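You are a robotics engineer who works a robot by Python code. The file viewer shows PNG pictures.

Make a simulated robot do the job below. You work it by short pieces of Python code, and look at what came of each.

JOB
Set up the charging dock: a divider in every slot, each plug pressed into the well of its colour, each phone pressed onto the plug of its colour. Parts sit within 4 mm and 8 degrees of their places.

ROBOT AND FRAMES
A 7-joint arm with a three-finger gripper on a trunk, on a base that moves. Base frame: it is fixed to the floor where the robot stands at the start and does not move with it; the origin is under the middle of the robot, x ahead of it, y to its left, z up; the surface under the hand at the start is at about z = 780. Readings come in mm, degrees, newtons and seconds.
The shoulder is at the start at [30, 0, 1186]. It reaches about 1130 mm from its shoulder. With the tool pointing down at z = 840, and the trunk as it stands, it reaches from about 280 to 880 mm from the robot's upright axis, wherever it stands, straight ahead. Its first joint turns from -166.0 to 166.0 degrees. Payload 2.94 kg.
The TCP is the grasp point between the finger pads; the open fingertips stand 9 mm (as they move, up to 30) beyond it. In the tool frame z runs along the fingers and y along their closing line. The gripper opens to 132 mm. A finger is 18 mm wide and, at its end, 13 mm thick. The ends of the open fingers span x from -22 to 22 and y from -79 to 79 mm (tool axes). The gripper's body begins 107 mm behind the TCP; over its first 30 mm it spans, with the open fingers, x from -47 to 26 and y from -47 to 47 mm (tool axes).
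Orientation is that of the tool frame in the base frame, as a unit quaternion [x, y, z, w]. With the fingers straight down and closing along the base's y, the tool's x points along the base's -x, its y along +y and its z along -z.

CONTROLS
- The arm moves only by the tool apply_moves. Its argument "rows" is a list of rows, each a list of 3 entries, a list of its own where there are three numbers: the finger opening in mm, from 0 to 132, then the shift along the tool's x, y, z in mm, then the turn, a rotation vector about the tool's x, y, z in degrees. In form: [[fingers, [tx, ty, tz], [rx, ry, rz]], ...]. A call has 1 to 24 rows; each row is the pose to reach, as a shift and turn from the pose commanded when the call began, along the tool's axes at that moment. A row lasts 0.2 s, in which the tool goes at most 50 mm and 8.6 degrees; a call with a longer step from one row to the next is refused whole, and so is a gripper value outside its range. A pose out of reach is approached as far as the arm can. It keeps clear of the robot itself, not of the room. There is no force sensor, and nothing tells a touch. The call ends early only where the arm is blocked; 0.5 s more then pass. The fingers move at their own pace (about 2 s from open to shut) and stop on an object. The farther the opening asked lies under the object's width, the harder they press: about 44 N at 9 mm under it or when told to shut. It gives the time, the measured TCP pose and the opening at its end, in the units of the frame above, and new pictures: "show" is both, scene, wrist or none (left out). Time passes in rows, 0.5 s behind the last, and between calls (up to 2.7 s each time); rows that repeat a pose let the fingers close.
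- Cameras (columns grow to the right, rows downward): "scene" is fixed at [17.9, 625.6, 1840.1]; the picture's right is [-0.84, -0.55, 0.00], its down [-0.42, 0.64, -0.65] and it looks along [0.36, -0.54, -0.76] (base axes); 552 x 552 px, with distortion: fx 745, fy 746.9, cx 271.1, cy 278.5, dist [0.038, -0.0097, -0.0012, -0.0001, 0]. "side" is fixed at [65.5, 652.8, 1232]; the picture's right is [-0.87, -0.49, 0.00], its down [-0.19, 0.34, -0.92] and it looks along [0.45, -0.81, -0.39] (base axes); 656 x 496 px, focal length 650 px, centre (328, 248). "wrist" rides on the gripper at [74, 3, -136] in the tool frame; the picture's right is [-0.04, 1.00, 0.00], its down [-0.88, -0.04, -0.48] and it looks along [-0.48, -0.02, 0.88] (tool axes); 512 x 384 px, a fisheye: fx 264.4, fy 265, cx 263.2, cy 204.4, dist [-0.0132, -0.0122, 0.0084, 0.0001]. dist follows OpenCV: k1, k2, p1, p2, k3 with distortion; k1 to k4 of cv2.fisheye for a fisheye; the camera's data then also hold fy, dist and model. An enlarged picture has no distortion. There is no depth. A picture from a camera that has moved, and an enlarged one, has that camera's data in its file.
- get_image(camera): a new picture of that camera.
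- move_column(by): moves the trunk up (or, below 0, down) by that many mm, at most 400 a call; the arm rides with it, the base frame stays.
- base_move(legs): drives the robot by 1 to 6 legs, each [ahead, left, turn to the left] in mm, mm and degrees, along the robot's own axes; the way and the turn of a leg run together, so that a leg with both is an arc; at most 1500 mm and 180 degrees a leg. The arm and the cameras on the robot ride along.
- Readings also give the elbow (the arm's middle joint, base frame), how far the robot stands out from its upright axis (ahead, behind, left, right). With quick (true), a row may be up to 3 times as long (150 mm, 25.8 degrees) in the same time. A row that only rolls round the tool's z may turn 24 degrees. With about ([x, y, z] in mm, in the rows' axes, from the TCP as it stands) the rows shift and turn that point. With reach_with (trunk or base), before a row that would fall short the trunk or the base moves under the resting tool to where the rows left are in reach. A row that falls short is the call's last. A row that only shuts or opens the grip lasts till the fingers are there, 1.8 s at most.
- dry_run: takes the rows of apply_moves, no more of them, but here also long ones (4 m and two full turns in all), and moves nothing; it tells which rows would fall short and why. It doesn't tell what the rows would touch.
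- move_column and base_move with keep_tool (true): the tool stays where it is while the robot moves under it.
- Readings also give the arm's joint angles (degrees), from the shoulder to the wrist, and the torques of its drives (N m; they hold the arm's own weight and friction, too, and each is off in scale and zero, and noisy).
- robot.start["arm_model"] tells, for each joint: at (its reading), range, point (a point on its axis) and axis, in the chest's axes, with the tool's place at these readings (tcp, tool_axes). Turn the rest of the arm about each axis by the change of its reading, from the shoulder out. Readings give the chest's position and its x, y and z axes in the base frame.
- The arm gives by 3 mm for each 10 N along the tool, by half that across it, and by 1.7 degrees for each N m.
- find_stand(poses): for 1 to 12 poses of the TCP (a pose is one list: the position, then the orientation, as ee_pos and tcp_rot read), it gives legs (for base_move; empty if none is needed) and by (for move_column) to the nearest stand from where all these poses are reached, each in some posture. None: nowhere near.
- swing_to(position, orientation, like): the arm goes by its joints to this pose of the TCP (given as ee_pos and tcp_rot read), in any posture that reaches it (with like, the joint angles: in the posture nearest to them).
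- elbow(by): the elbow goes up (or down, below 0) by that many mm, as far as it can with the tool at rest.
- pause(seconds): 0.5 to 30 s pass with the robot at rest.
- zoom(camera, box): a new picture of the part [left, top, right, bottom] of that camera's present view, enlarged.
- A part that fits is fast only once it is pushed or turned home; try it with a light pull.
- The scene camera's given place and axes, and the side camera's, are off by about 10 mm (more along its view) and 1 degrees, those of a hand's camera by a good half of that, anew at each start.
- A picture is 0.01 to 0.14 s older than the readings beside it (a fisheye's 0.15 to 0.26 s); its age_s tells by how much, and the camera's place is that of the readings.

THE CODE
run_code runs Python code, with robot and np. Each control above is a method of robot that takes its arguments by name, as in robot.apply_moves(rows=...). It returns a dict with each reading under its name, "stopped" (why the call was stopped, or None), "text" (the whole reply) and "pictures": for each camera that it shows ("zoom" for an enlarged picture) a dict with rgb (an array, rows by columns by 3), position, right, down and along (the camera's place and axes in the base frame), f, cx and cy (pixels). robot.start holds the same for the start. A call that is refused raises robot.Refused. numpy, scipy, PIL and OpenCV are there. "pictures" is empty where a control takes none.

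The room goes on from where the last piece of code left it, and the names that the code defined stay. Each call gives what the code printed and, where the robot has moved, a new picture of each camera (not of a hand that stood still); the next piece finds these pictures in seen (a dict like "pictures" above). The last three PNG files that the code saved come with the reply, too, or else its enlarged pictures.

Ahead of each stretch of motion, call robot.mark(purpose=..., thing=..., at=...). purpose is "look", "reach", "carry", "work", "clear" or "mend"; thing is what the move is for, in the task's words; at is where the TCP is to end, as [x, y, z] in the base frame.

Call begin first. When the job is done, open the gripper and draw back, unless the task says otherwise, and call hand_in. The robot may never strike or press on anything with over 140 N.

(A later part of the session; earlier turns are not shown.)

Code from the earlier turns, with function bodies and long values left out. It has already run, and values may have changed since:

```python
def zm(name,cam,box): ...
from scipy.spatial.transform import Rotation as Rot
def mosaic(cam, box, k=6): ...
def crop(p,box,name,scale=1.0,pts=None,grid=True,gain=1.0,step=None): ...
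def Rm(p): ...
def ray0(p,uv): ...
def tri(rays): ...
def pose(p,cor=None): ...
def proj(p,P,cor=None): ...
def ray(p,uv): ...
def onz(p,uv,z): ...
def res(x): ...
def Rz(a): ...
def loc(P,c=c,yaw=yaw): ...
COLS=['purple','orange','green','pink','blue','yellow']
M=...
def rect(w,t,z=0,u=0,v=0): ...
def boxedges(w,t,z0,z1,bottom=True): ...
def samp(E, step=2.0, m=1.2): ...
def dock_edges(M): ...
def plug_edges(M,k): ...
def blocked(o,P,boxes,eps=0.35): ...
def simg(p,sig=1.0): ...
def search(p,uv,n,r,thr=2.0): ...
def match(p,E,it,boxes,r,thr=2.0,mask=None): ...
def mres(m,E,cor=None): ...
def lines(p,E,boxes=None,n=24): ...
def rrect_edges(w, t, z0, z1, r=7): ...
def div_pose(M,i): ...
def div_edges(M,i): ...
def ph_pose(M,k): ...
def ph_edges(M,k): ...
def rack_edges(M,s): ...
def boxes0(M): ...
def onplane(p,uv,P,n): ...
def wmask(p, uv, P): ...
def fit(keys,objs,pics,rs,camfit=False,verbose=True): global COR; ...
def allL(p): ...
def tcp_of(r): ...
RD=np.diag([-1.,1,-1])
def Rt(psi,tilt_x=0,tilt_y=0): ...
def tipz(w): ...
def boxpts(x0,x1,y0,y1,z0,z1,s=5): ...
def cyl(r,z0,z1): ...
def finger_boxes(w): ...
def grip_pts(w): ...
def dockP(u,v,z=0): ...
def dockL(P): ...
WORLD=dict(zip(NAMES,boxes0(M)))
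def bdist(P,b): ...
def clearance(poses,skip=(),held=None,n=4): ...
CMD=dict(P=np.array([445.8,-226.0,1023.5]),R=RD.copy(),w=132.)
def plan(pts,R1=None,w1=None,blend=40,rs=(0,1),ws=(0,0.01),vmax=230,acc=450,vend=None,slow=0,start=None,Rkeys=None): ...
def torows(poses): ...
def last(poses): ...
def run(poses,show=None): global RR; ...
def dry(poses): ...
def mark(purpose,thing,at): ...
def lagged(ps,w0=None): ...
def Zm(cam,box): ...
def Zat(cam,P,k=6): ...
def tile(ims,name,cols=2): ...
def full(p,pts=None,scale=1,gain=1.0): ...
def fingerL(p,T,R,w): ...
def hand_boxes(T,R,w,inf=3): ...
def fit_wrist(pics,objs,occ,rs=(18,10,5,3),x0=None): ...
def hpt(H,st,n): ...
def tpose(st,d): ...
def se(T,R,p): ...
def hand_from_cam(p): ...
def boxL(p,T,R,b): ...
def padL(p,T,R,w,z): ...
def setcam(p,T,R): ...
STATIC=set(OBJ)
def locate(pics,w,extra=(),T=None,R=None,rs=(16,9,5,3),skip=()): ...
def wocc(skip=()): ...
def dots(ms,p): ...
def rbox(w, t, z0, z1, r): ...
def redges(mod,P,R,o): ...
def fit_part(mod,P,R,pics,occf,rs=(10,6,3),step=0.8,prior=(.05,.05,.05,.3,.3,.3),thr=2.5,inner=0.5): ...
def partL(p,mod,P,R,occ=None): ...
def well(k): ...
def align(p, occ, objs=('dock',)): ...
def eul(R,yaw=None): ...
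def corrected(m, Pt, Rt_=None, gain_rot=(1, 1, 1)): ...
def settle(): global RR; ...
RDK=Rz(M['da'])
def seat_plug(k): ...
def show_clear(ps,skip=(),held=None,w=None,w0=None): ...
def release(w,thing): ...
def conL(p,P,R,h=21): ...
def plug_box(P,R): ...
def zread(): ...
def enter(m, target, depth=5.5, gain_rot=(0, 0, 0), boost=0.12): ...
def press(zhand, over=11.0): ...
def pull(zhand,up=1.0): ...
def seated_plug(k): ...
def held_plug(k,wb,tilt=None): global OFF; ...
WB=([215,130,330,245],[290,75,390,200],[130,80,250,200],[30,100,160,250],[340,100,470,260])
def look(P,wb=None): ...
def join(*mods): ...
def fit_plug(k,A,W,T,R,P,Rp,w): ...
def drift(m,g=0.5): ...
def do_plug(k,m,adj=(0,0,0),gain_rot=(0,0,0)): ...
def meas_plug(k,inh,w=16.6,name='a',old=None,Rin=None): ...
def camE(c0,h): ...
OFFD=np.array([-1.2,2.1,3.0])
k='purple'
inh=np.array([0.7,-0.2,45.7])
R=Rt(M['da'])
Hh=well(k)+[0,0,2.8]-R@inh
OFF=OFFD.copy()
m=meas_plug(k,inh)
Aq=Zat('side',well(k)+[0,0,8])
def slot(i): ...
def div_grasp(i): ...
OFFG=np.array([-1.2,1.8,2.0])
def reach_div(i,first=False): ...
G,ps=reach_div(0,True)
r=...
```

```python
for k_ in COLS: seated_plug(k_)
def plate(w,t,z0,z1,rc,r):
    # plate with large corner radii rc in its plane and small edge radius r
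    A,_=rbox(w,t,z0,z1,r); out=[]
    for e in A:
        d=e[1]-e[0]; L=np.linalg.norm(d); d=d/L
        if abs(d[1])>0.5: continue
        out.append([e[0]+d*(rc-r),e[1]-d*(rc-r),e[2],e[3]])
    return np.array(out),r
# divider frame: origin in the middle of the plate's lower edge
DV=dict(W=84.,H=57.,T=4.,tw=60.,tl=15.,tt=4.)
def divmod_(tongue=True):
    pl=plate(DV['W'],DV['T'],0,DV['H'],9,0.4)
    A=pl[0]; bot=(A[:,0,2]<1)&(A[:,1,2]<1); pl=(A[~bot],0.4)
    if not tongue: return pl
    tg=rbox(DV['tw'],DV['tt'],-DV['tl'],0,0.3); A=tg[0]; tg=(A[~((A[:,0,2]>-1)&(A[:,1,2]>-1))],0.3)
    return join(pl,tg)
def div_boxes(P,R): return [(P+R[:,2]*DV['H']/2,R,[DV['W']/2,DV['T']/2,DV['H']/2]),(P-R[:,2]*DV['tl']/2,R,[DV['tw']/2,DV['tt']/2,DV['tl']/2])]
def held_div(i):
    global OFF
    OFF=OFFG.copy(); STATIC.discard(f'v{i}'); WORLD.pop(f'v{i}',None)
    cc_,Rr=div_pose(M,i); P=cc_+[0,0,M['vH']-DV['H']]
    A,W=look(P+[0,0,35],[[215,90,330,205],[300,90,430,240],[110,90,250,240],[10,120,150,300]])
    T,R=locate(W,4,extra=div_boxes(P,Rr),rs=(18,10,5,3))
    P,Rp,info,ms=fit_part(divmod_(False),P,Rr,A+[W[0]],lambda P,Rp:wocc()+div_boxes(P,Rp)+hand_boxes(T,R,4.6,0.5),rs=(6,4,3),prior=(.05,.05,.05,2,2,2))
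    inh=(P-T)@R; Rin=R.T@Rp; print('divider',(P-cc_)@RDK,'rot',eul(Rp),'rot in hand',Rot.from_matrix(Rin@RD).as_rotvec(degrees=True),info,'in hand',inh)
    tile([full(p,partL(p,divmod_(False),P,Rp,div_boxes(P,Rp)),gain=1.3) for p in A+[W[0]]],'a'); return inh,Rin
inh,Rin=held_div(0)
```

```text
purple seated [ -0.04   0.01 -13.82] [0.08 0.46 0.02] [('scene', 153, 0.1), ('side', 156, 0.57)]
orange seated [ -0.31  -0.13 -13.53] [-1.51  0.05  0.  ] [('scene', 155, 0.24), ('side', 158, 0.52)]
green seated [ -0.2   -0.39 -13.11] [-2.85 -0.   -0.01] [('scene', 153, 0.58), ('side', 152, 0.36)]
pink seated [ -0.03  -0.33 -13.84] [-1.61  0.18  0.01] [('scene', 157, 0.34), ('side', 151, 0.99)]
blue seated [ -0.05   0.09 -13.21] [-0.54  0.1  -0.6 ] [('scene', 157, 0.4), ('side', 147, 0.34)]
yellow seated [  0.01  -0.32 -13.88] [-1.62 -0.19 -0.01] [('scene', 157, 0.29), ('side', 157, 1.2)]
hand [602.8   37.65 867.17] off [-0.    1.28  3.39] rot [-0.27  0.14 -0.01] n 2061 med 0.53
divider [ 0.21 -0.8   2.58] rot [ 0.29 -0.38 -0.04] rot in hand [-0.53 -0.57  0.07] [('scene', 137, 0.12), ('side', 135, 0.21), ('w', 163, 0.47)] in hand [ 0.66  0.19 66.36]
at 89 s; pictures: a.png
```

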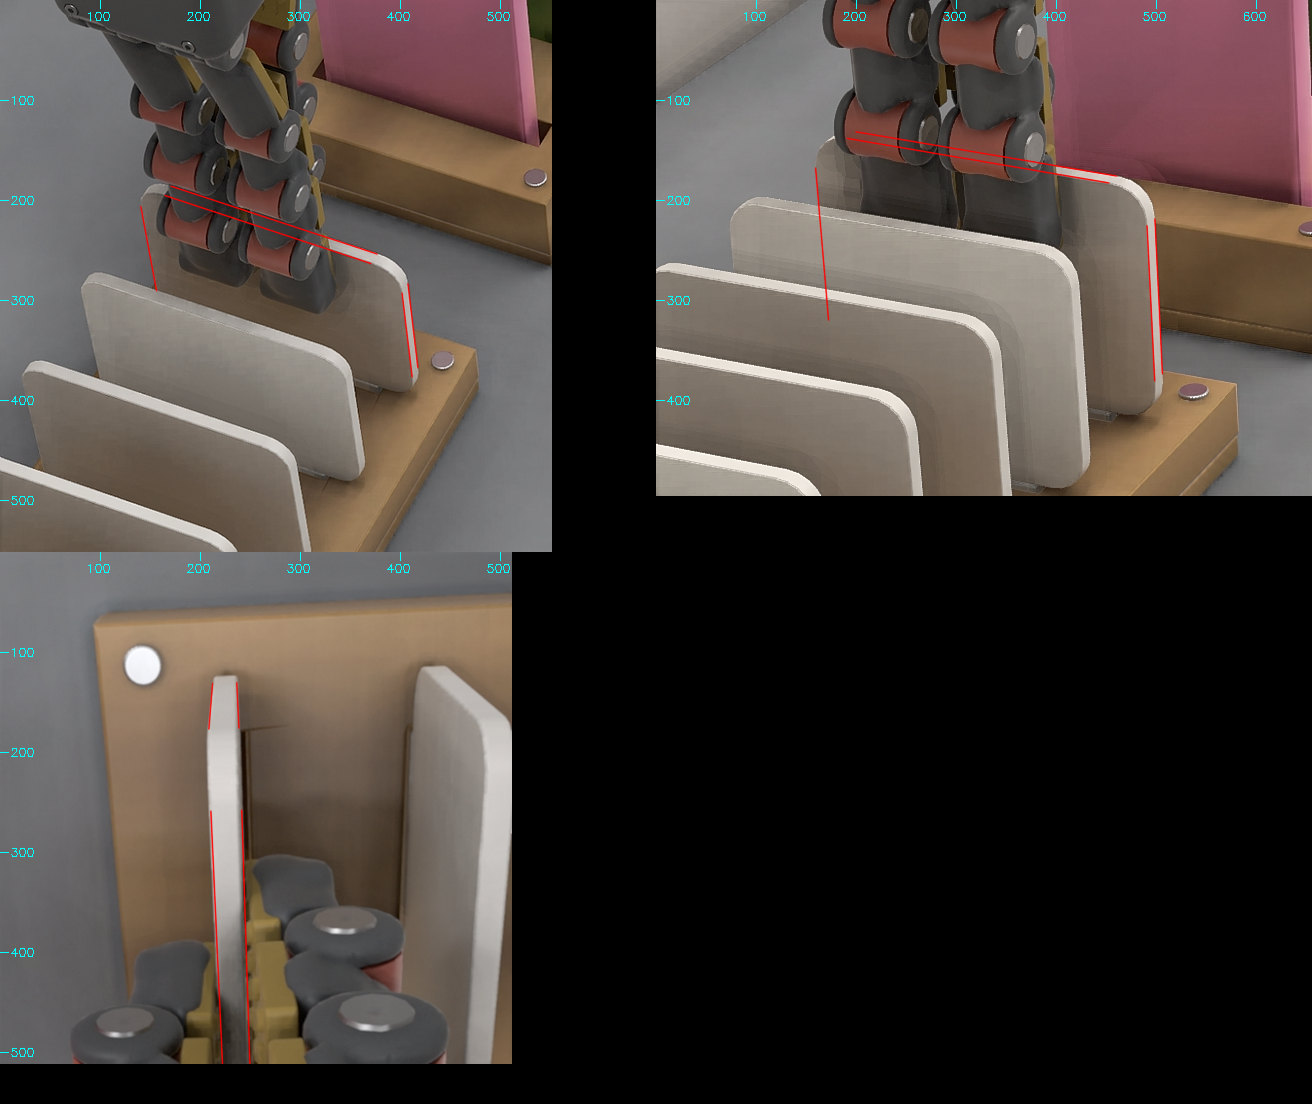

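```python
def carry_div(i,inh,h=3.0,Rin=None):
    R=Rt(M['da']) if Rin is None else RDK@Rin.T
    Hh=slot(i)+[0,0,h+DV['tl']]-R@inh-OFFD
    p1=CMD['P']+[0,0,58]; p3=Hh+[0,0,32]; l1=dockL(p1); l3=dockL(p3)
    way=[p1,dockP(85,0.55*l1[1]+0.45*l3[1],max(l1[2],l3[2])+4),p3,Hh] if i<2 else [p1,p3,Hh]
    ps=plan(way,R,blend=[30,70,22] if i<2 else [30,22],vend=35,slow=5)
    held=np.r_[boxpts(-42,42,-2,2,inh[2]-57,inh[2]),boxpts(-30,30,-2,2,inh[2],inh[2]+DV['tl'])]
    show_clear(ps[2:],skip=('table',),held=held,w=4)
    mark('carry','divider',slot(i)+[0,0,1]-R@inh)
    run(ps); settle()
OFFD=np.array([-1.7,2.3,3.0])
carry_div(0,np.array([0.4,0.2,66.4]),5.0); OFF=OFFD.copy()
A,W=look(slot(0)+[0,0,15],[[215,85,330,200]]+list(WB[1:]))
tile([full(p,gain=1.3) for p in A+[W[0]]],'a')
```

```text
rows 8 [(('held', 'dock'), 4.0), (('held', 'plpurple'), 11.8), (('held', 'cnpurple'), 17.5), (('held', 'cnorange'), 29.2), (('held', 'phpink'), 31.6)]
t=92.0 n=10 pos [ 435.3 -169.2  887.8] err [-2.03  1.4   1.41] rot err [0. 0. 0.] w 4.3 stopped None
rest 92.5 pos [435.3, -169.2, 887.7] err [-2.03  1.4   1.31] w 4.3 q [22.8, 8.4, 42.2, 105.7, 0.2, 23.5, -33.1] tau [-0.56, -21.44, -20.99, -6.55, 0.09, -0.05, -0.01]
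at 93 s; pictures: scene, wrist, side, a.png
```

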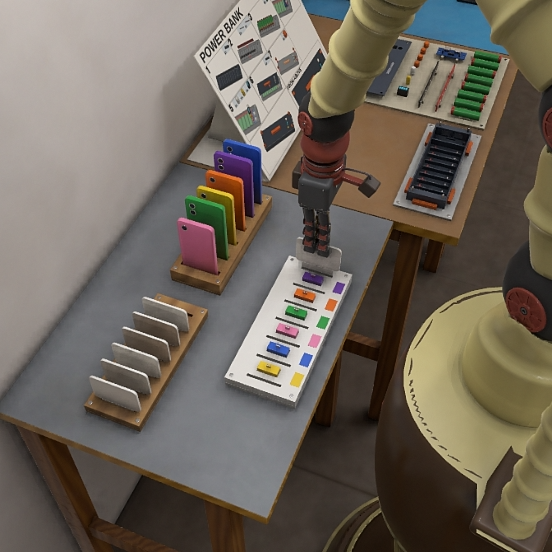

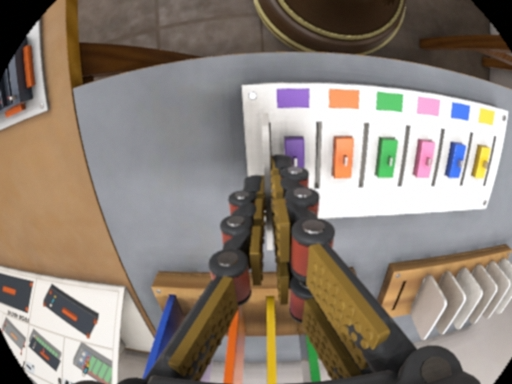

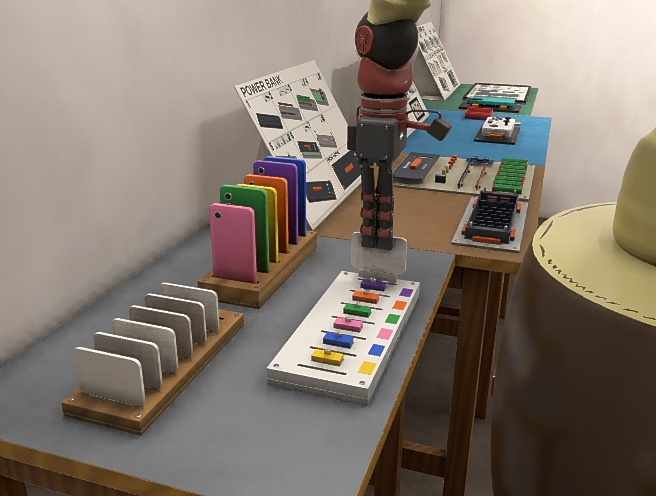

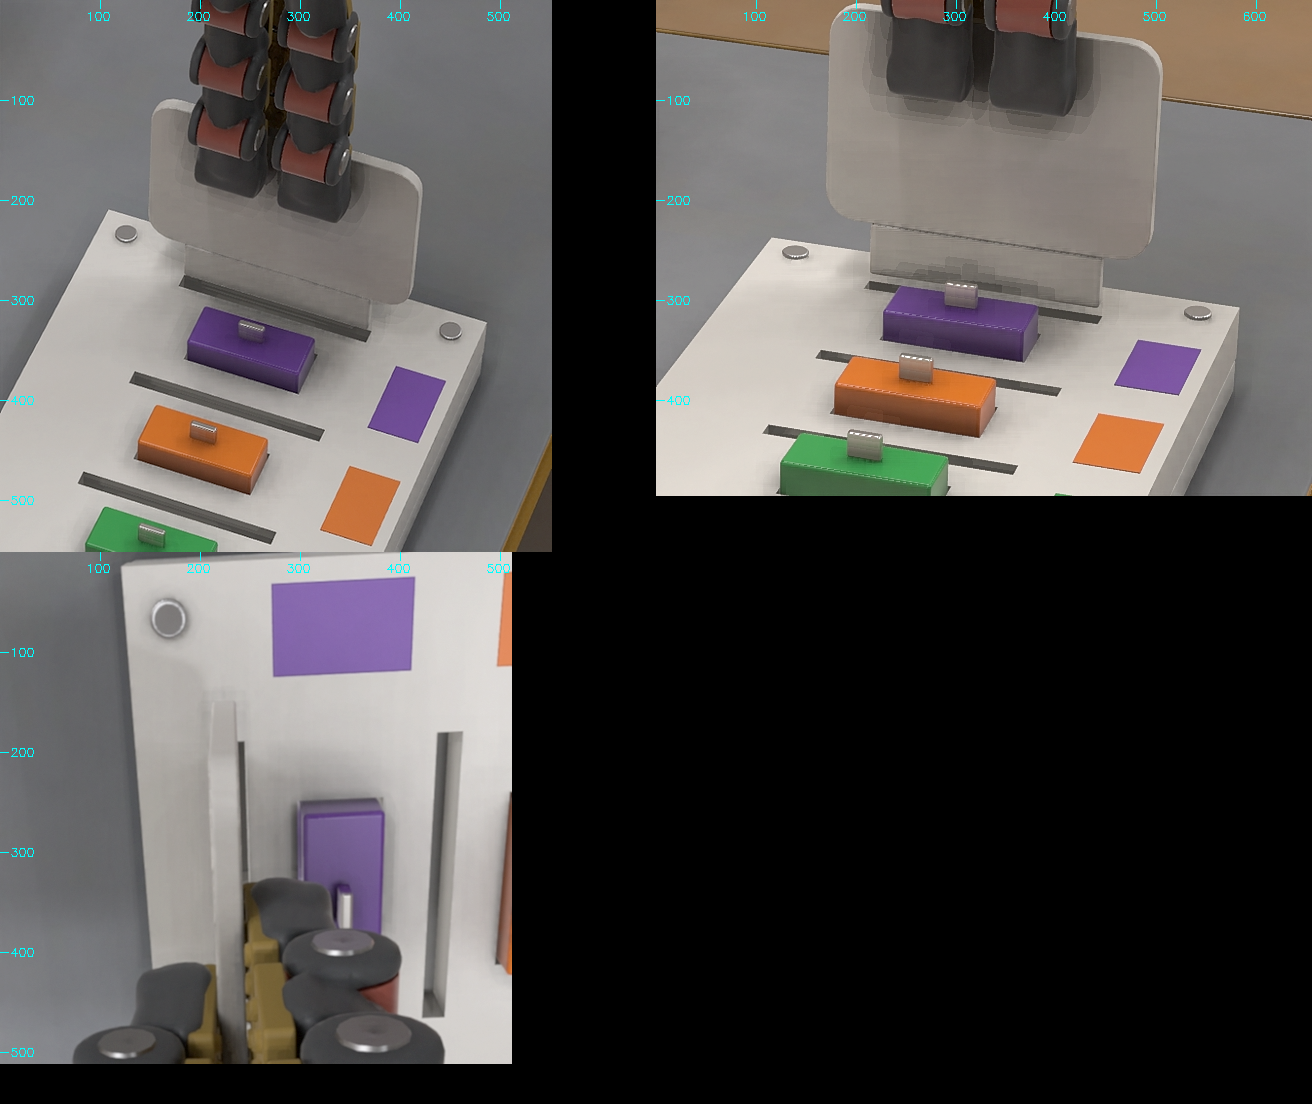

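```python
def meas_div(i,inh,Rin=None,AW=None,tongue=True,name='a'):
    Rin=RD if Rin is None else Rin; tgt=slot(i)
    A,W=AW or look(tgt+[0,0,18],[[215,85,330,200]]+list(WB[1:]))
    T=CMD['P']+OFF; R=CMD['R']; P=T+R@inh; Rp=R@Rin
    big=[(b[0],b[1],np.array(b[2])+3) for b in div_boxes(P,Rp)]
    T,R=locate(W,4.5,extra=big,rs=(22,12,6,3)); P=T+R@inh; Rp=R@Rin
    tip=lambda P,Rp:P-Rp[:,2]*DV['tl']
    print('prediction',(tip(P,Rp)-tgt)@RDK,eul(Rp),'align',[align(p,wocc()+big+hand_boxes(T,R,4.5,3)) for p in A])
    occf=lambda P,Rp:wocc()+div_boxes(P,Rp)+hand_boxes(T,R,4.6,0.5); mod=divmod_(tongue)
    P,Rp,info,ms=fit_part(mod,P,Rp,A+[W[0]],occf,rs=(5,3),prior=(.05,.05,.05,60,60,60),inner=0.3,thr=1.5)
    P,Rp,info,ms=fit_part(mod,P,Rp,A+[W[0]],occf,rs=(3,2.5),prior=(.05,.05,.05,2,2,2),inner=0.3,thr=1.5)
    Q=tip(P,Rp); print('tongue end in slot frame',(Q-tgt)@RDK,'rot',eul(Rp),info,'in hand',(P-T)@R)
    ims=[]; mod=divmod_(True); occ=div_boxes(P,Rp)+[WORLD['dock']]
    for p,hw in zip(A,(150,190)):
        u=proj(p,Q+[0,0,10]); ims.append(crop(p,[u[0]-hw,u[1]-hw*.6,u[0]+hw,u[1]+hw*.6],None,350/hw,gain=1.1,pts=partL(p,mod,P,Rp,occ)+lines(p,dock_edges(M),occ)))
    u=proj(W[0],P+Rp@[-42,0,30]); box=[u[0]-175,u[1]-70,u[0]+175,u[1]+140]
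    ims.append(crop(W[0],box,None,2,pts=partL(W[0],mod,P,Rp,occ)+lines(W[0],dock_edges(M),occ)))
    p=A[1]; hw=190; u=proj(p,Q+[0,0,10]); ims.append(crop(p,[u[0]-hw,u[1]-hw*.6,u[0]+hw,u[1]+hw*.6],None,350/hw))
    tile(ims,name)
    return dict(P=Q,Pl=P,Rp=Rp,T=T,R=R,A=A,W=W)
m=meas_div(0,np.array([0.6,0.2,66.4]),AW=(A,W),tongue=False)
for p,us in ((A[1],[(216,273),(445,306),(216,224),(446,257)]),):
    for u in us: print((onplane(p,u,m['Pl']+m['Rp'][:,1]*2,m['Rp'][:,1])-m['Pl'])@m['Rp'])
```

```text
hand [ 436.26 -169.13  887.97] off [-1.07  1.47  1.58] rot [-0.22 -0.1  -0.03] n 1415 med 0.27
prediction [ 0.37 -1.26  3.58] [-0.23 -0.06 -0.03] align [array([-0.16, -0.15]), array([-0.03,  0.01])]
tongue end in slot frame [-0.13 -1.35  3.43] rot [ 0.27 -0.05 -0.2 ] [('scene', 164, 0.16), ('side', 167, 0.18), ('w', 160, 0.28)] in hand [ 1.1  -0.02 66.55]
[ 28.99   2.   -14.81]
[-30.71   2.   -14.22]
[29.38  2.   -1.18]
[-30.28   2.    -0.79]
at 93 s; pictures: a.png
```

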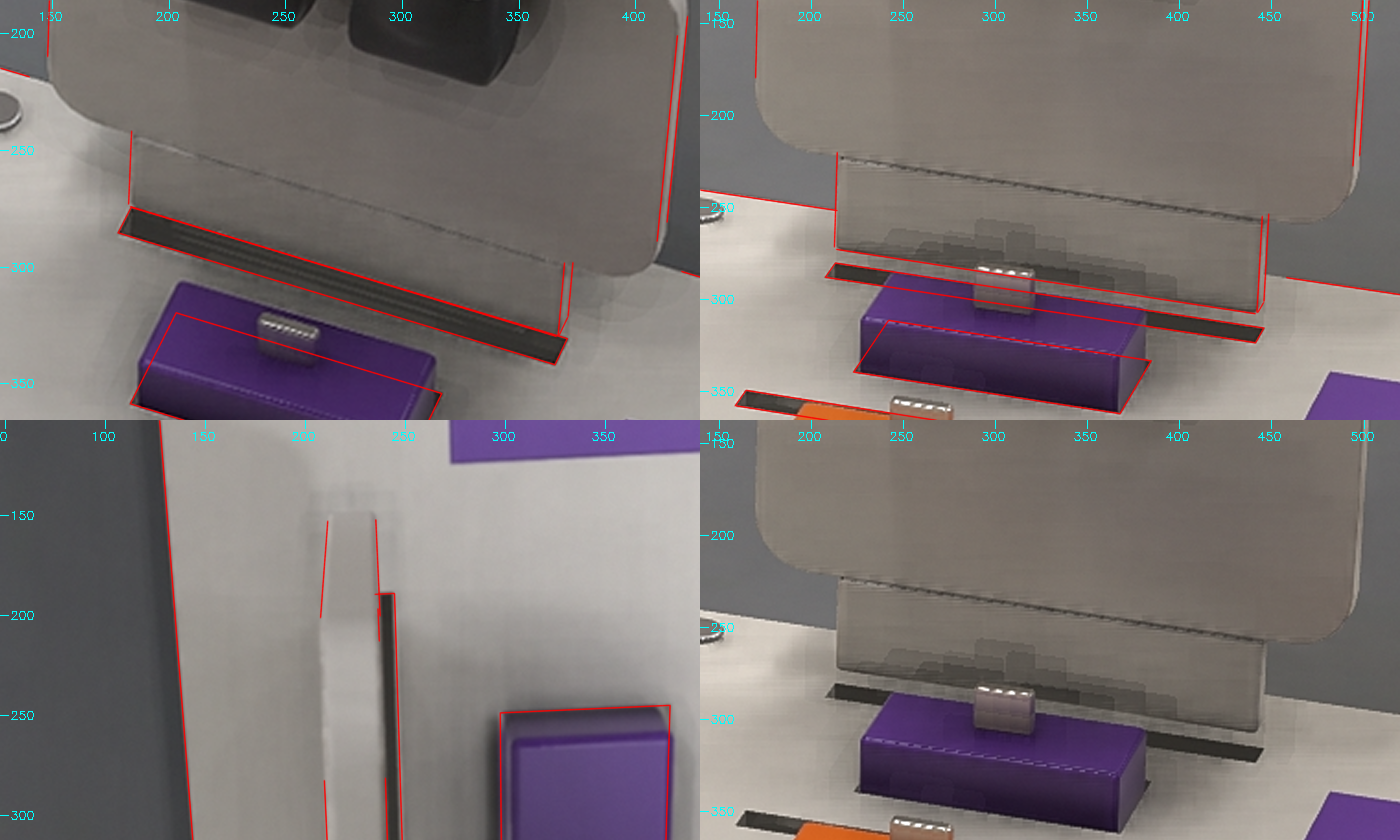

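```python
DV.update(tl=14.5,tw=59.8)
def do_div(i,m,adj=(0,0,0),gain_rot=(0,0,0),g=0.5,over=9):
    m=dict(m); d=drift(m,g); m['P']=m['P']+RDK@np.array(adj,float)+d; m['T']=m['T']+d; tgt=slot(i)
    zh=m['T'][2]-(m['P']-tgt)[2]-14; zr=zread()-(m['T'][2]-zh)
    mark('work','divider',np.r_[(m['T']+tgt-m['P'])[:2],zh])
    if enter(m,tgt,boost=0.0,gain_rot=gain_rot,depth=5)>2.2:
        z=press(zh,over); print('reading at home',z,'expected',zr)
        return zh if z-zr<2.2 else None
zh=do_div(0,m,(-0.2,0,0.5)); print(zh)
Aq=[Zat(c_,slot(0)+[0,0,15]) for c_ in ('scene','side')]; tile([crop(p,[130,130,530,400],None,1.7,gain=1.2) for p in Aq],'b')
```

```text
t=93.8 n=5 pos [ 435.  -168.4  880.5] err [-2.59  1.22  3.03] rot err [0. 0. 0.] w 4.3 stopped None
entered by about 3.3 of 5.0
t=95.2 n=6 pos [ 436.2 -167.8  870.3] err [-1.39  1.82  9.26] rot err [-0.01  0.11  0.  ] w 4.3 stopped None
pressed: tau [-0.84, -14.26, -15.15, -4.01, 0.04, -0.98, 0.03]
reading at home 870.3 expected 869.7743339880622
870.0432778367737
at 95 s; pictures: scene, wrist, side, b.png
```

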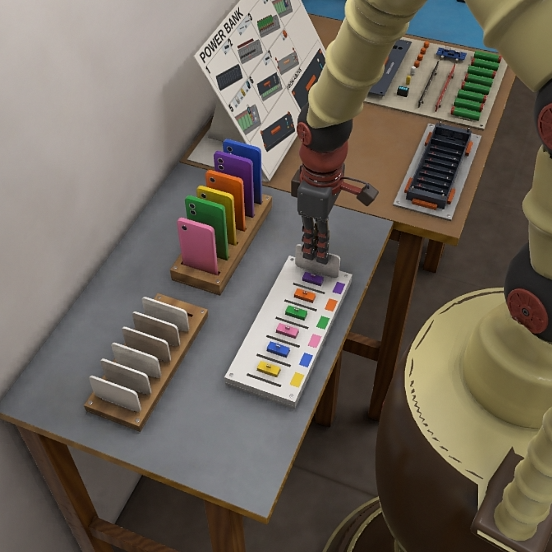

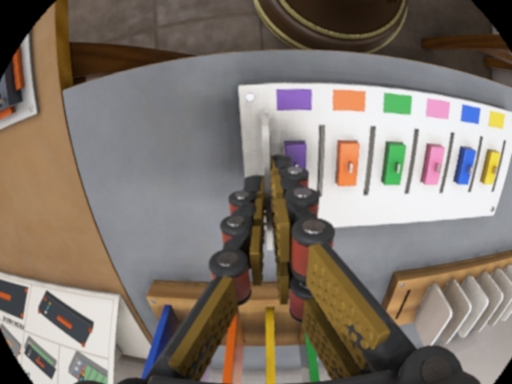

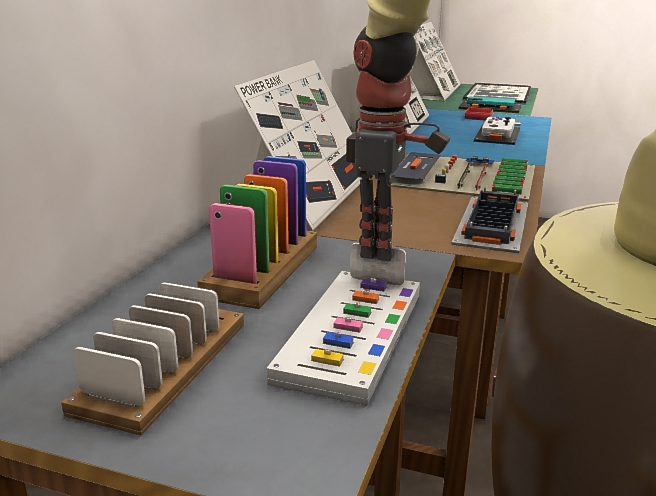

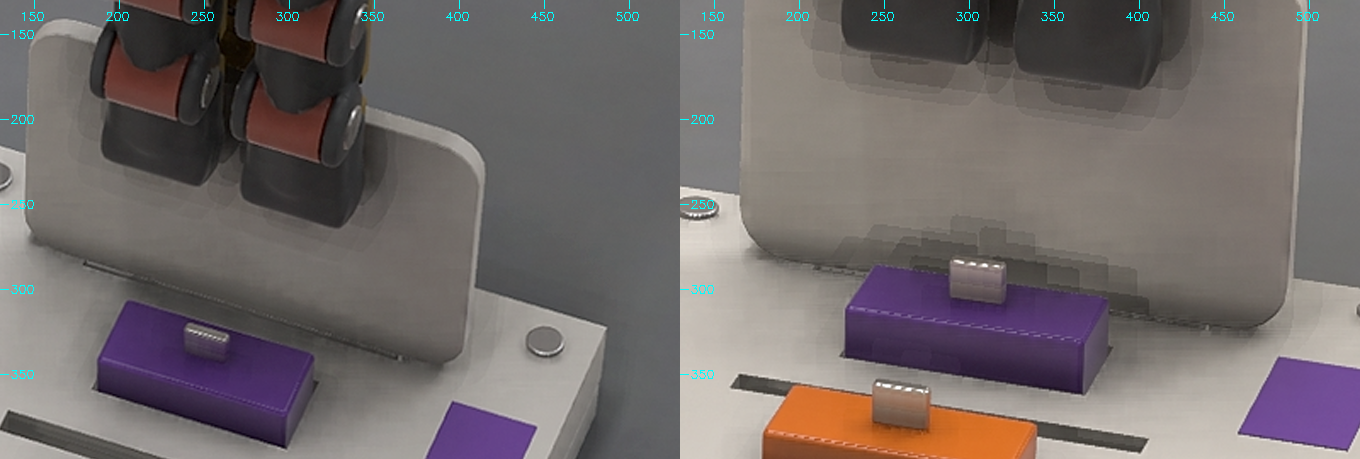

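```python
pull(870.5,0.6)
Ar=[Zat(c_,slot(0)+[0,0,15]) for c_ in ('scene','side')]; tile([crop(p,[380,260,520,350],None,4,gain=1.2) for p in (Aq[1],Ar[1])],'b')
```

```text
t=96.3 n=4 pos [ 435.4 -167.2  874. ] err [-2.19  2.42  2.9 ] rot err [0. 0. 0.] w 4.3 stopped None
pull: rose 3.7 tau [-0.88, -21.21, -20.69, -5.84, -0.1, -0.09, 0.07]
at 96 s; pictures: scene, wrist, side, b.png
```

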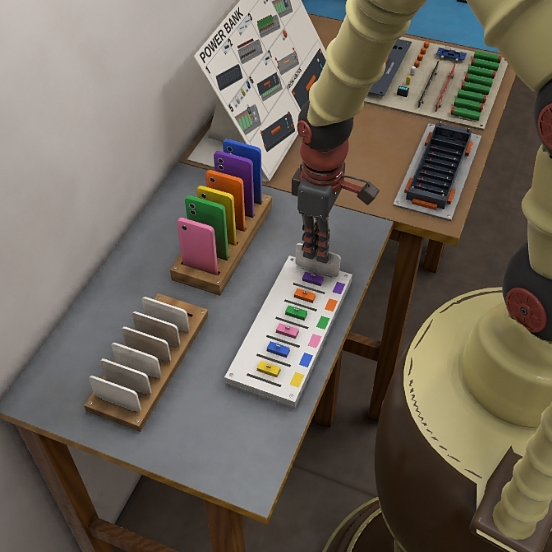

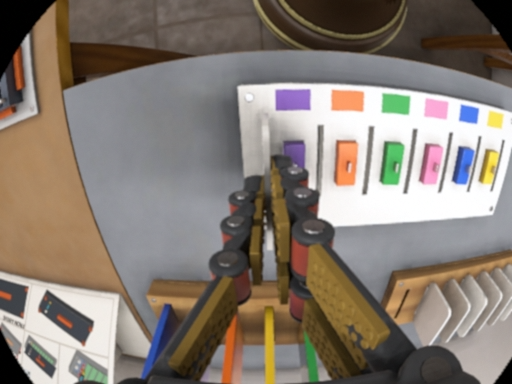

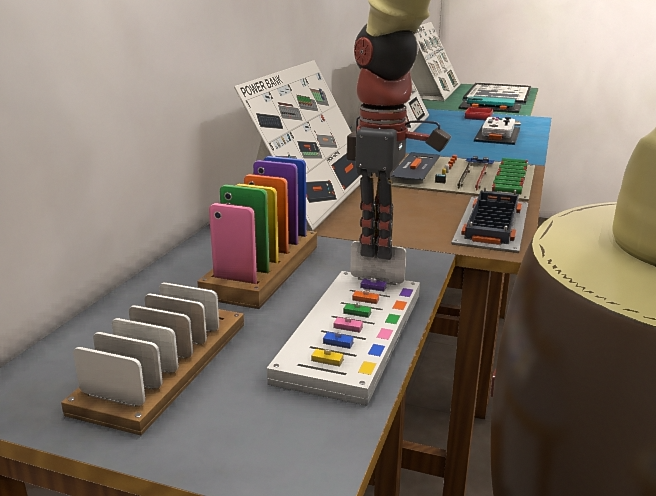

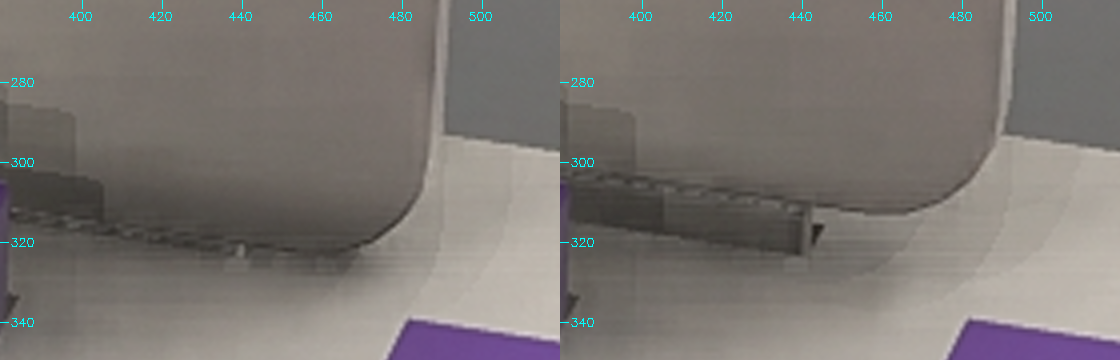

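```python
press(870.3,14)
As=[Zat(c_,slot(0)+[0,0,15]) for c_ in ('scene','side')]
tile([crop(p,[380,260,520,350],None,4,gain=1.2) for p in (Aq[1],As[1])]+[crop(p,[150,240,290,330],None,4,gain=1.2) for p in (Aq[1],As[1])],'b')
```

```text
t=97.5 n=5 pos [ 436.5 -167.1  870.7] err [-1.09  2.52 14.4 ] rot err [0.1  0.12 0.  ] w 4.3 stopped None
pressed: tau [-1.48, -10.66, -10.92, -3.87, 0.03, -1.47, 0.0]
at 98 s; pictures: scene, wrist, side, b.png
```

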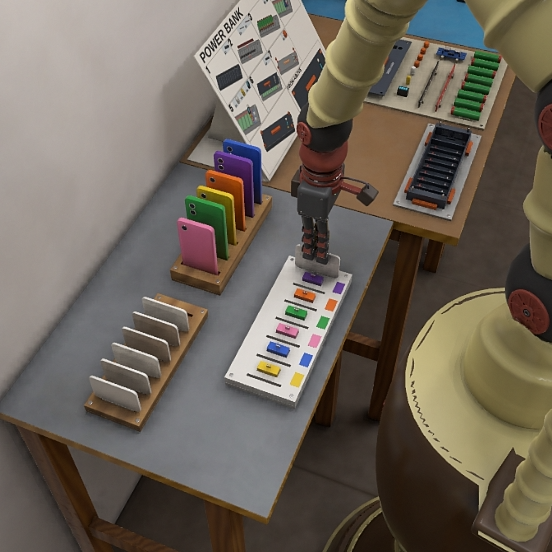

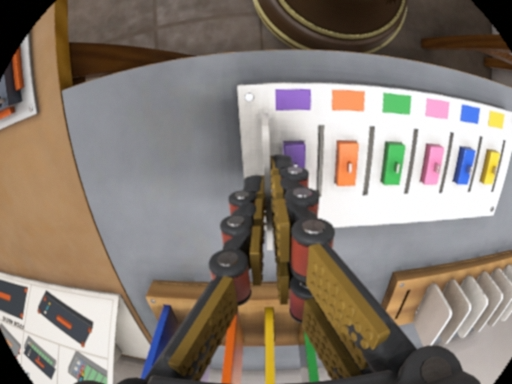

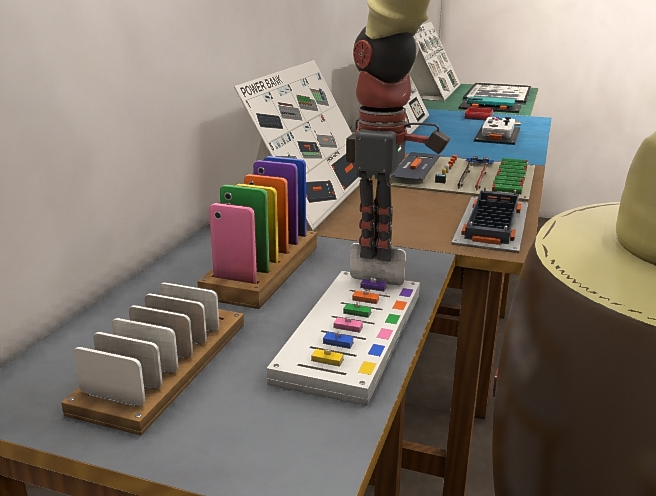

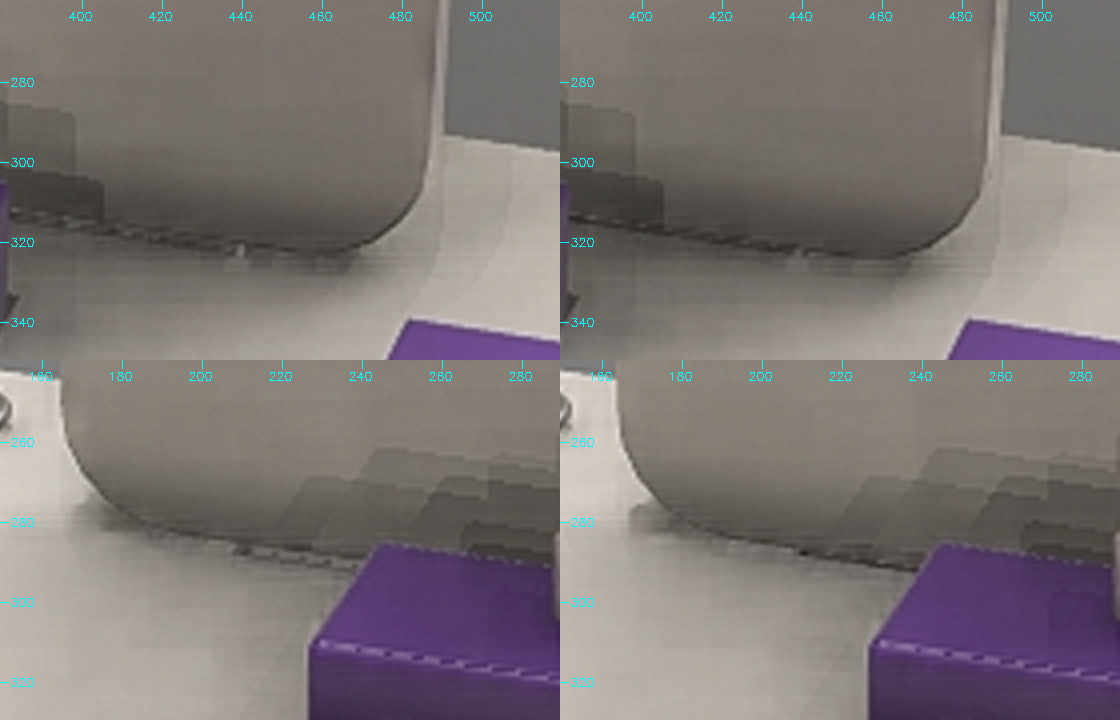

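```python
def seat_div(i): WORLD[f'dv{i}']=(slot(i)+[0,0,29],RDK,[42,2,29])
def let_go(zh,w,thing):
    mark('clear',thing,np.r_[(CMD['P']+OFFD)[:2],zh])
    P=np.r_[CMD['P'][:2],zh-4.0]
    run([(P,CMD['R'],CMD['w']),(P,CMD['R'],w)] if P[2]-CMD['P'][2]>3 else [(CMD['P'],CMD['R'],w)])
OFFG=np.array([-0.5,1.6,2.8])
def next_div(i,zh):
    let_go(zh,18,'divider'); seat_div(i-1)
    G,ps=reach_div(i)
    mark('reach','divider',G)
    r=run(ps)
    if np.abs(np.array(r['ee_pos'])-G).max()<3.5: run([(CMD['P'],CMD['R'],0)]); return held_div(i)
inh,Rin=next_div(1,870.3)
```

```text
t=98.6 n=2 pos [ 435.9 -166.9  868. ] err [-1.69  2.72  1.7 ] rot err [0.1  0.12 0.  ] w 17.9 stopped None
rows 12 [(('fingers', 'v2'), 0.3), (('fingers', 'dv0'), 6.0), (('fingers', 'v1'), 7.0), (('fingers', 'v3'), 34.1), (('fingers', 'phpink'), 34.1)]
t=102.1 n=12 pos [593.7  71.3 867.1] err [-2.38  1.13  4.12] rot err [-0.02  0.23 -0.15] w 17.9 stopped None
t=103.2 n=1 pos [593.8  71.6 867.3] err [-2.28  1.43  4.32] rot err [-0.02  0.23 -0.15] w 4.1 stopped None
hand [594.13  71.83 866.78] off [-1.95  1.67  3.8 ] rot [-0.34  0.35 -0.04] n 2005 med 0.46
divider [ 0.08 -0.15  2.24] rot [-0.02 -0.07 -0.1 ] rot in hand [-0.25 -0.48  0.1 ] [('scene', 156, 0.09), ('side', 126, 0.18), ('w', 158, 0.13)] in hand [-1.96 -0.16 66.31]
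at 103 s; pictures: scene, wrist, side, a.png
```

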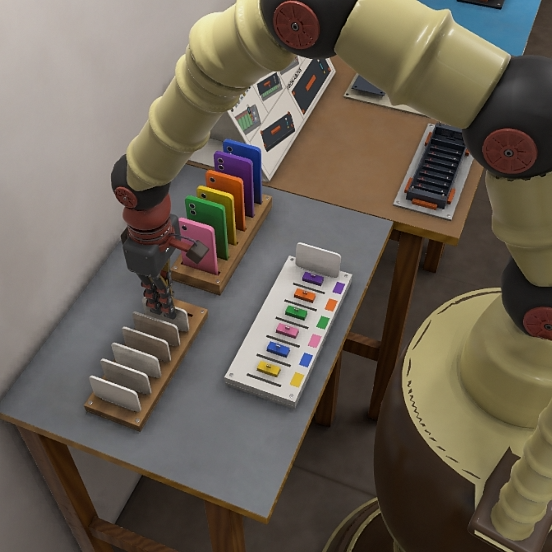

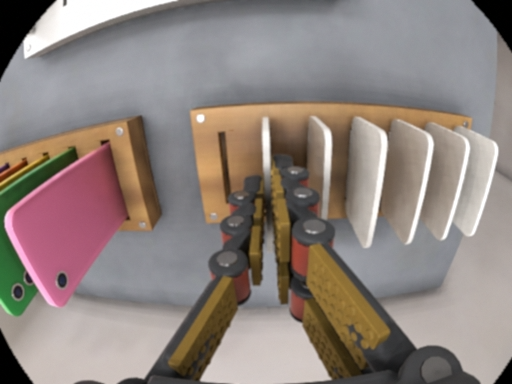

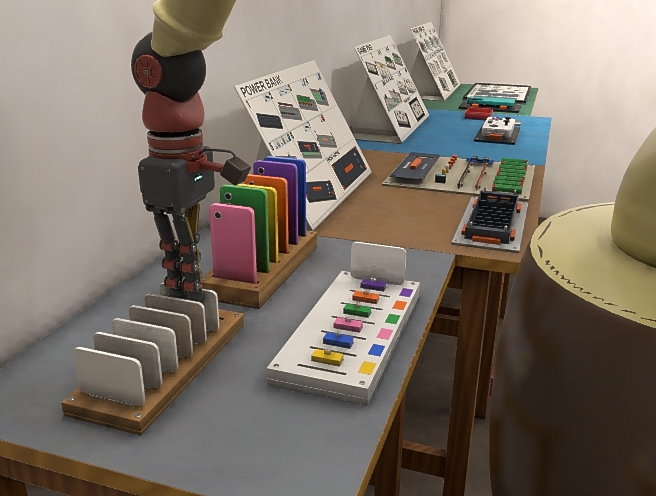

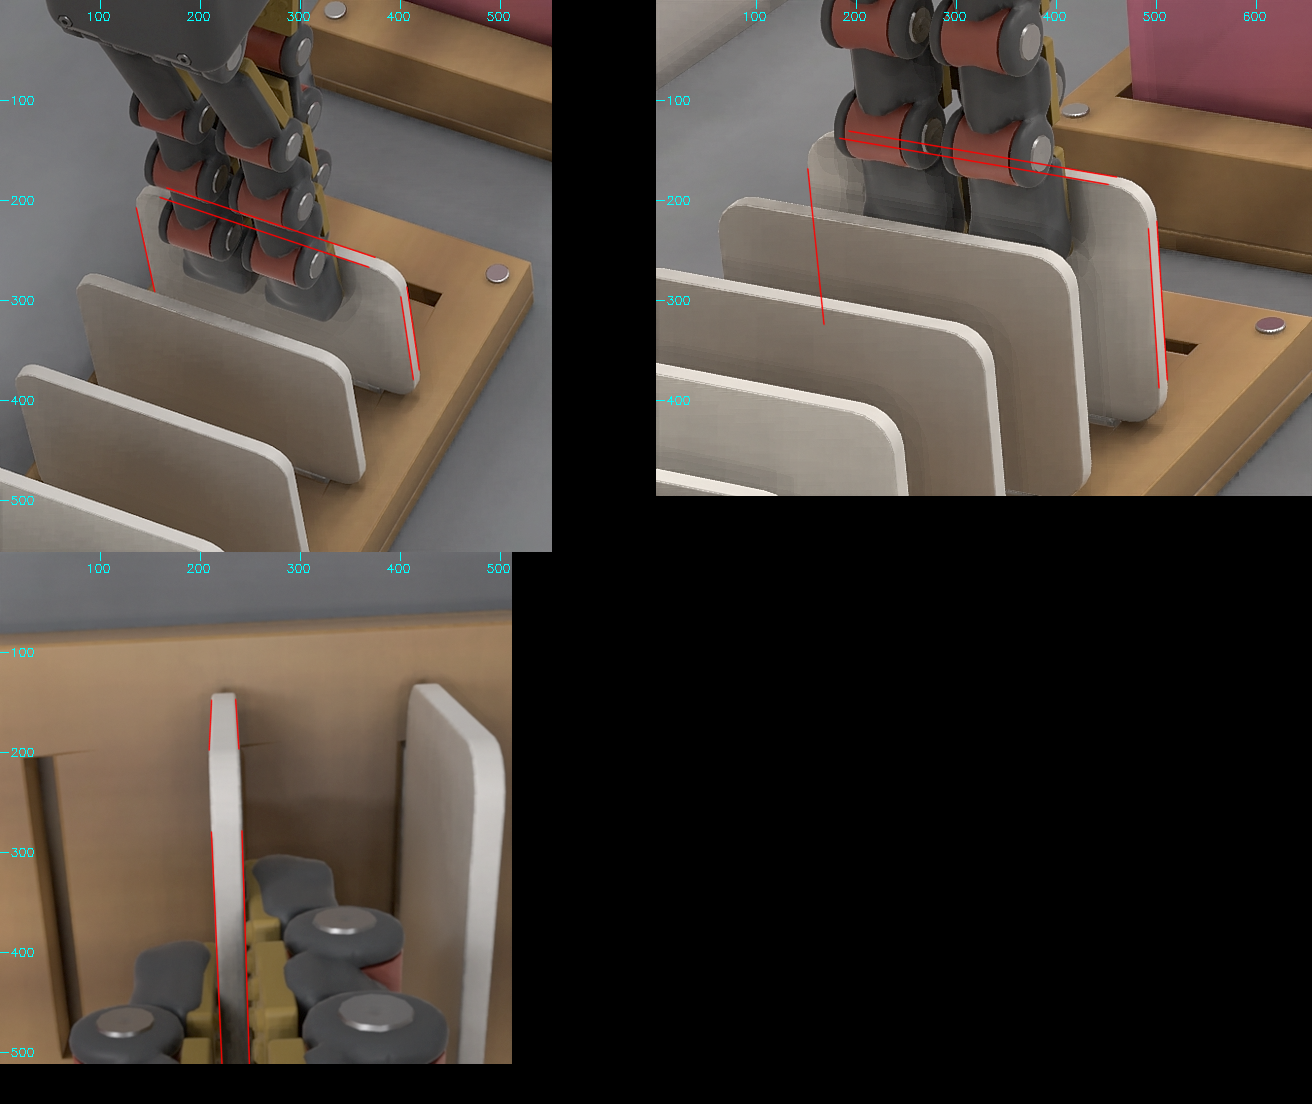

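```python
def roll_only(Rin):
    rv=Rot.from_matrix(Rin@RD).as_rotvec(); return Rot.from_rotvec([0,rv[1],0]).as_matrix()@RD
OFFD=np.array([-1.5,2.2,2.5])
def bring_div(i,inh,Rin):
    global OFF
    Rr=roll_only(Rin); carry_div(i,inh+[0,0.1,0],3.0,Rr); OFF=OFFD.copy()
    return meas_div(i,inh,Rr)
m=bring_div(1,inh,Rin)
```

```text
rows 8 [(('held', 'dock'), 3.1), (('held', 'plpurple'), 10.3), (('held', 'plorange'), 11.7), (('held', 'cnpurple'), 16.8), (('held', 'cnorange'), 17.4)]
t=106.3 n=10 pos [ 428.2 -126.4  886.8] err [0.26 2.81 2.49] rot err [ 0.15  0.11 -0.11] w 4.1 stopped None
rest 106.8 pos [428.2, -126.6, 886.8] err [0.26 2.61 2.49] w 4.1 q [17.8, 6.2, 43.5, 108.3, -0.1, 22.2, -27.8] tau [-0.57, -20.16, -20.39, -6.21, -0.03, -0.1, 0.06]
hand [ 427.77 -126.37  886.58] off [-0.17  2.84  2.27] rot [-0.15 -0.11 -0.01] n 1548 med 0.29
prediction [1.54 0.06 2.77] [-0.16 -0.08 -0.01] align [array([0.14, 0.17]), array([-0.01,  0.06])]
tongue end in slot frame [0.95 0.32 2.6 ] rot [ 0.29  0.31 -0.08] [('scene', 265, 0.32), ('side', 259, 0.37), ('w', 170, 0.29)] in hand [-1.47 -0.02 66.49]
at 107 s; pictures: scene, wrist, side, a.png
```

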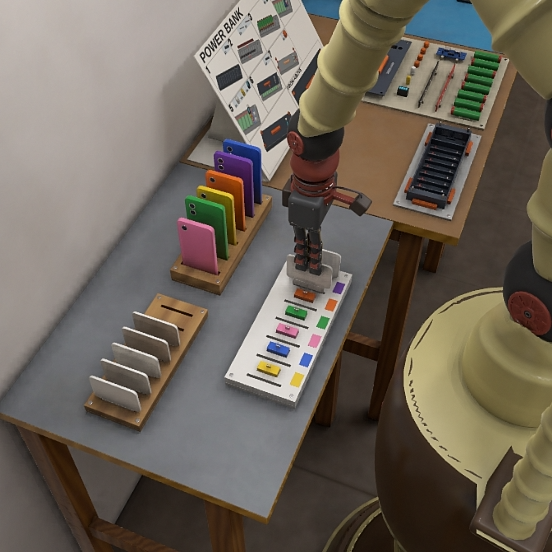

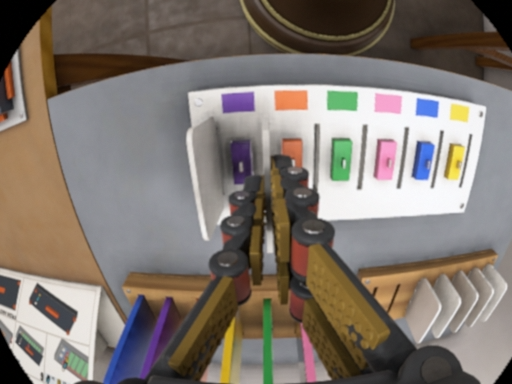

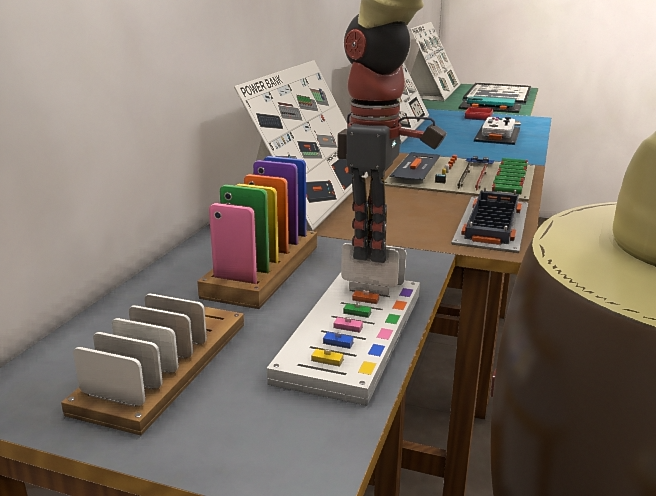

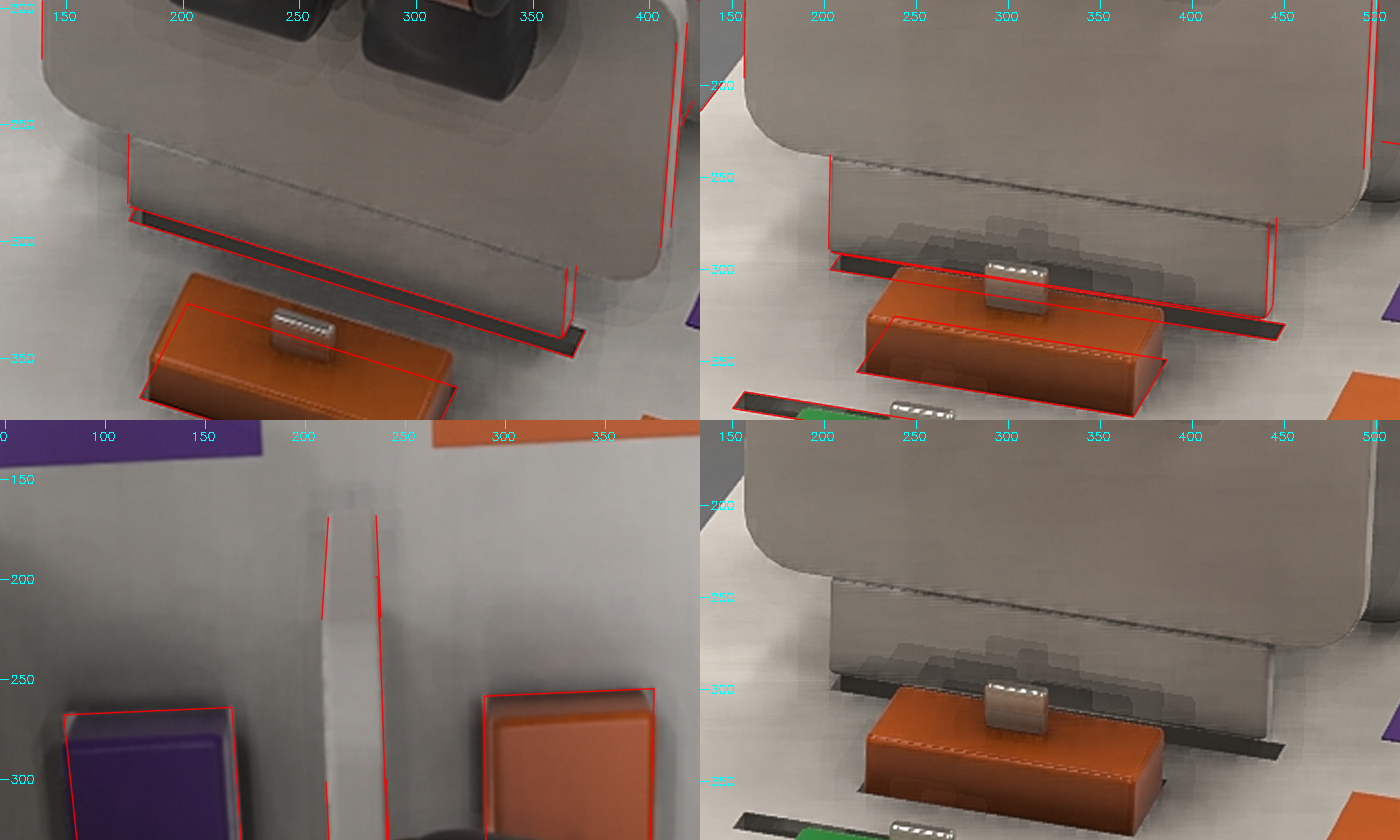

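```python
zh=do_div(1,m,over=7,g=0.4); print(zh)
Aq=[Zat(c_,slot(1)+[0,0,15]) for c_ in ('scene','side')]; tile([crop(p,[130,130,530,400],None,1.7,gain=1.2) for p in Aq],'b')
if zh:
    OFFG=np.array([-1.2,1.6,3.2])
    inh,Rin=next_div(2,zh+0.3)
    m=bring_div(2,inh,Rin)
```

```text
t=108.7 n=5 pos [ 426.2 -126.7  880. ] err [-1.36  2.77  3.28] rot err [ 0.16 -0.01 -0.11] w 4.1 stopped None
entered by about 4.2 of 5.0
t=110.0 n=5 pos [ 424.7 -127.9  869.6] err [-2.86  1.57  6.61] rot err [ 0.18 -0.23  0.11] w 4.1 stopped None
pressed: tau [0.27, -16.07, -15.87, -4.65, -0.18, -0.5, 0.02]
reading at home 869.6 expected 870.2041614274116
869.9863676705155
t=110.9 n=2 pos [ 424.7 -127.   868.4] err [-2.86  2.47  2.11] rot err [0.03 0.1  0.  ] w 17.8 stopped None
rows 11 [(('fingers', 'v3'), 0.4), (('fingers', 'v2'), 7.0), (('fingers', 'dv1'), 7.3), (('fingers', 'dv0'), 21.7), (('fingers', 'v4'), 34.2)]
t=114.1 n=11 pos [587.5 105.5 866.5] err [-3.4   2.01  3.92] rot err [-0.11 -0.01 -0.03] w 17.8 stopped None
t=115.3 n=1 pos [587.7 105.8 866.6] err [-3.2   2.31  4.02] rot err [-0.12  0.1  -0.03] w 3.7 stopped None
hand [589.89 104.99 865.8 ] off [-1.01  1.5   3.22] rot [-0.45  0.28 -0.04] n 1821 med 0.42
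divider [ 0.03 -0.53  2.24] rot [ 0.18 -0.11 -0.25] rot in hand [-0.57 -0.46  0.25] [('scene', 130, 0.15), ('side', 128, 0.09), ('w', 161, 0.43)] in hand [-0.27  0.05 65.34]
rows 8 [(('held', 'dock'), 3.5), (('held', 'plorange'), 10.2), (('held', 'plgreen'), 11.8), (('held', 'cnorange'), 16.7), (('held', 'cngreen'), 17.8)]
t=118.3 n=10 pos [420.9 -87.1 887.3] err [-1.36  0.68  3.96] rot err [ 0.02  0.23 -0.11] w 3.7 stopped None
rest 118.8 pos [420.8, -87.1, 887.2] err [-1.46  0.68  3.86] w 3.7 q [12.6, 4.4, 44.4, 110.3, -0.5, 21.3, -22.1] tau [-0.74, -19.91, -20.1, -6.12, 0.02, 0.05, 0.01]
hand [421.16 -86.88 886.89] off [-1.1   0.9   3.56] rot [-0.32  0.15 -0.03] n 1595 med 0.37
prediction [-0.11 -1.85  4.06] [-0.29  0.2  -0.03] align [array([0.16, 0.27]), array([0.04, 0.02])]
tongue end in slot frame [-0.79 -1.56  3.99] rot [ 0.39  0.67 -0.12] [('scene', 272, 0.34), ('side', 268, 0.34), ('w', 254, 0.47)] in hand [ 0.29  0.17 65.42]
at 119 s; pictures: scene, wrist, side, b.png, a.png
```

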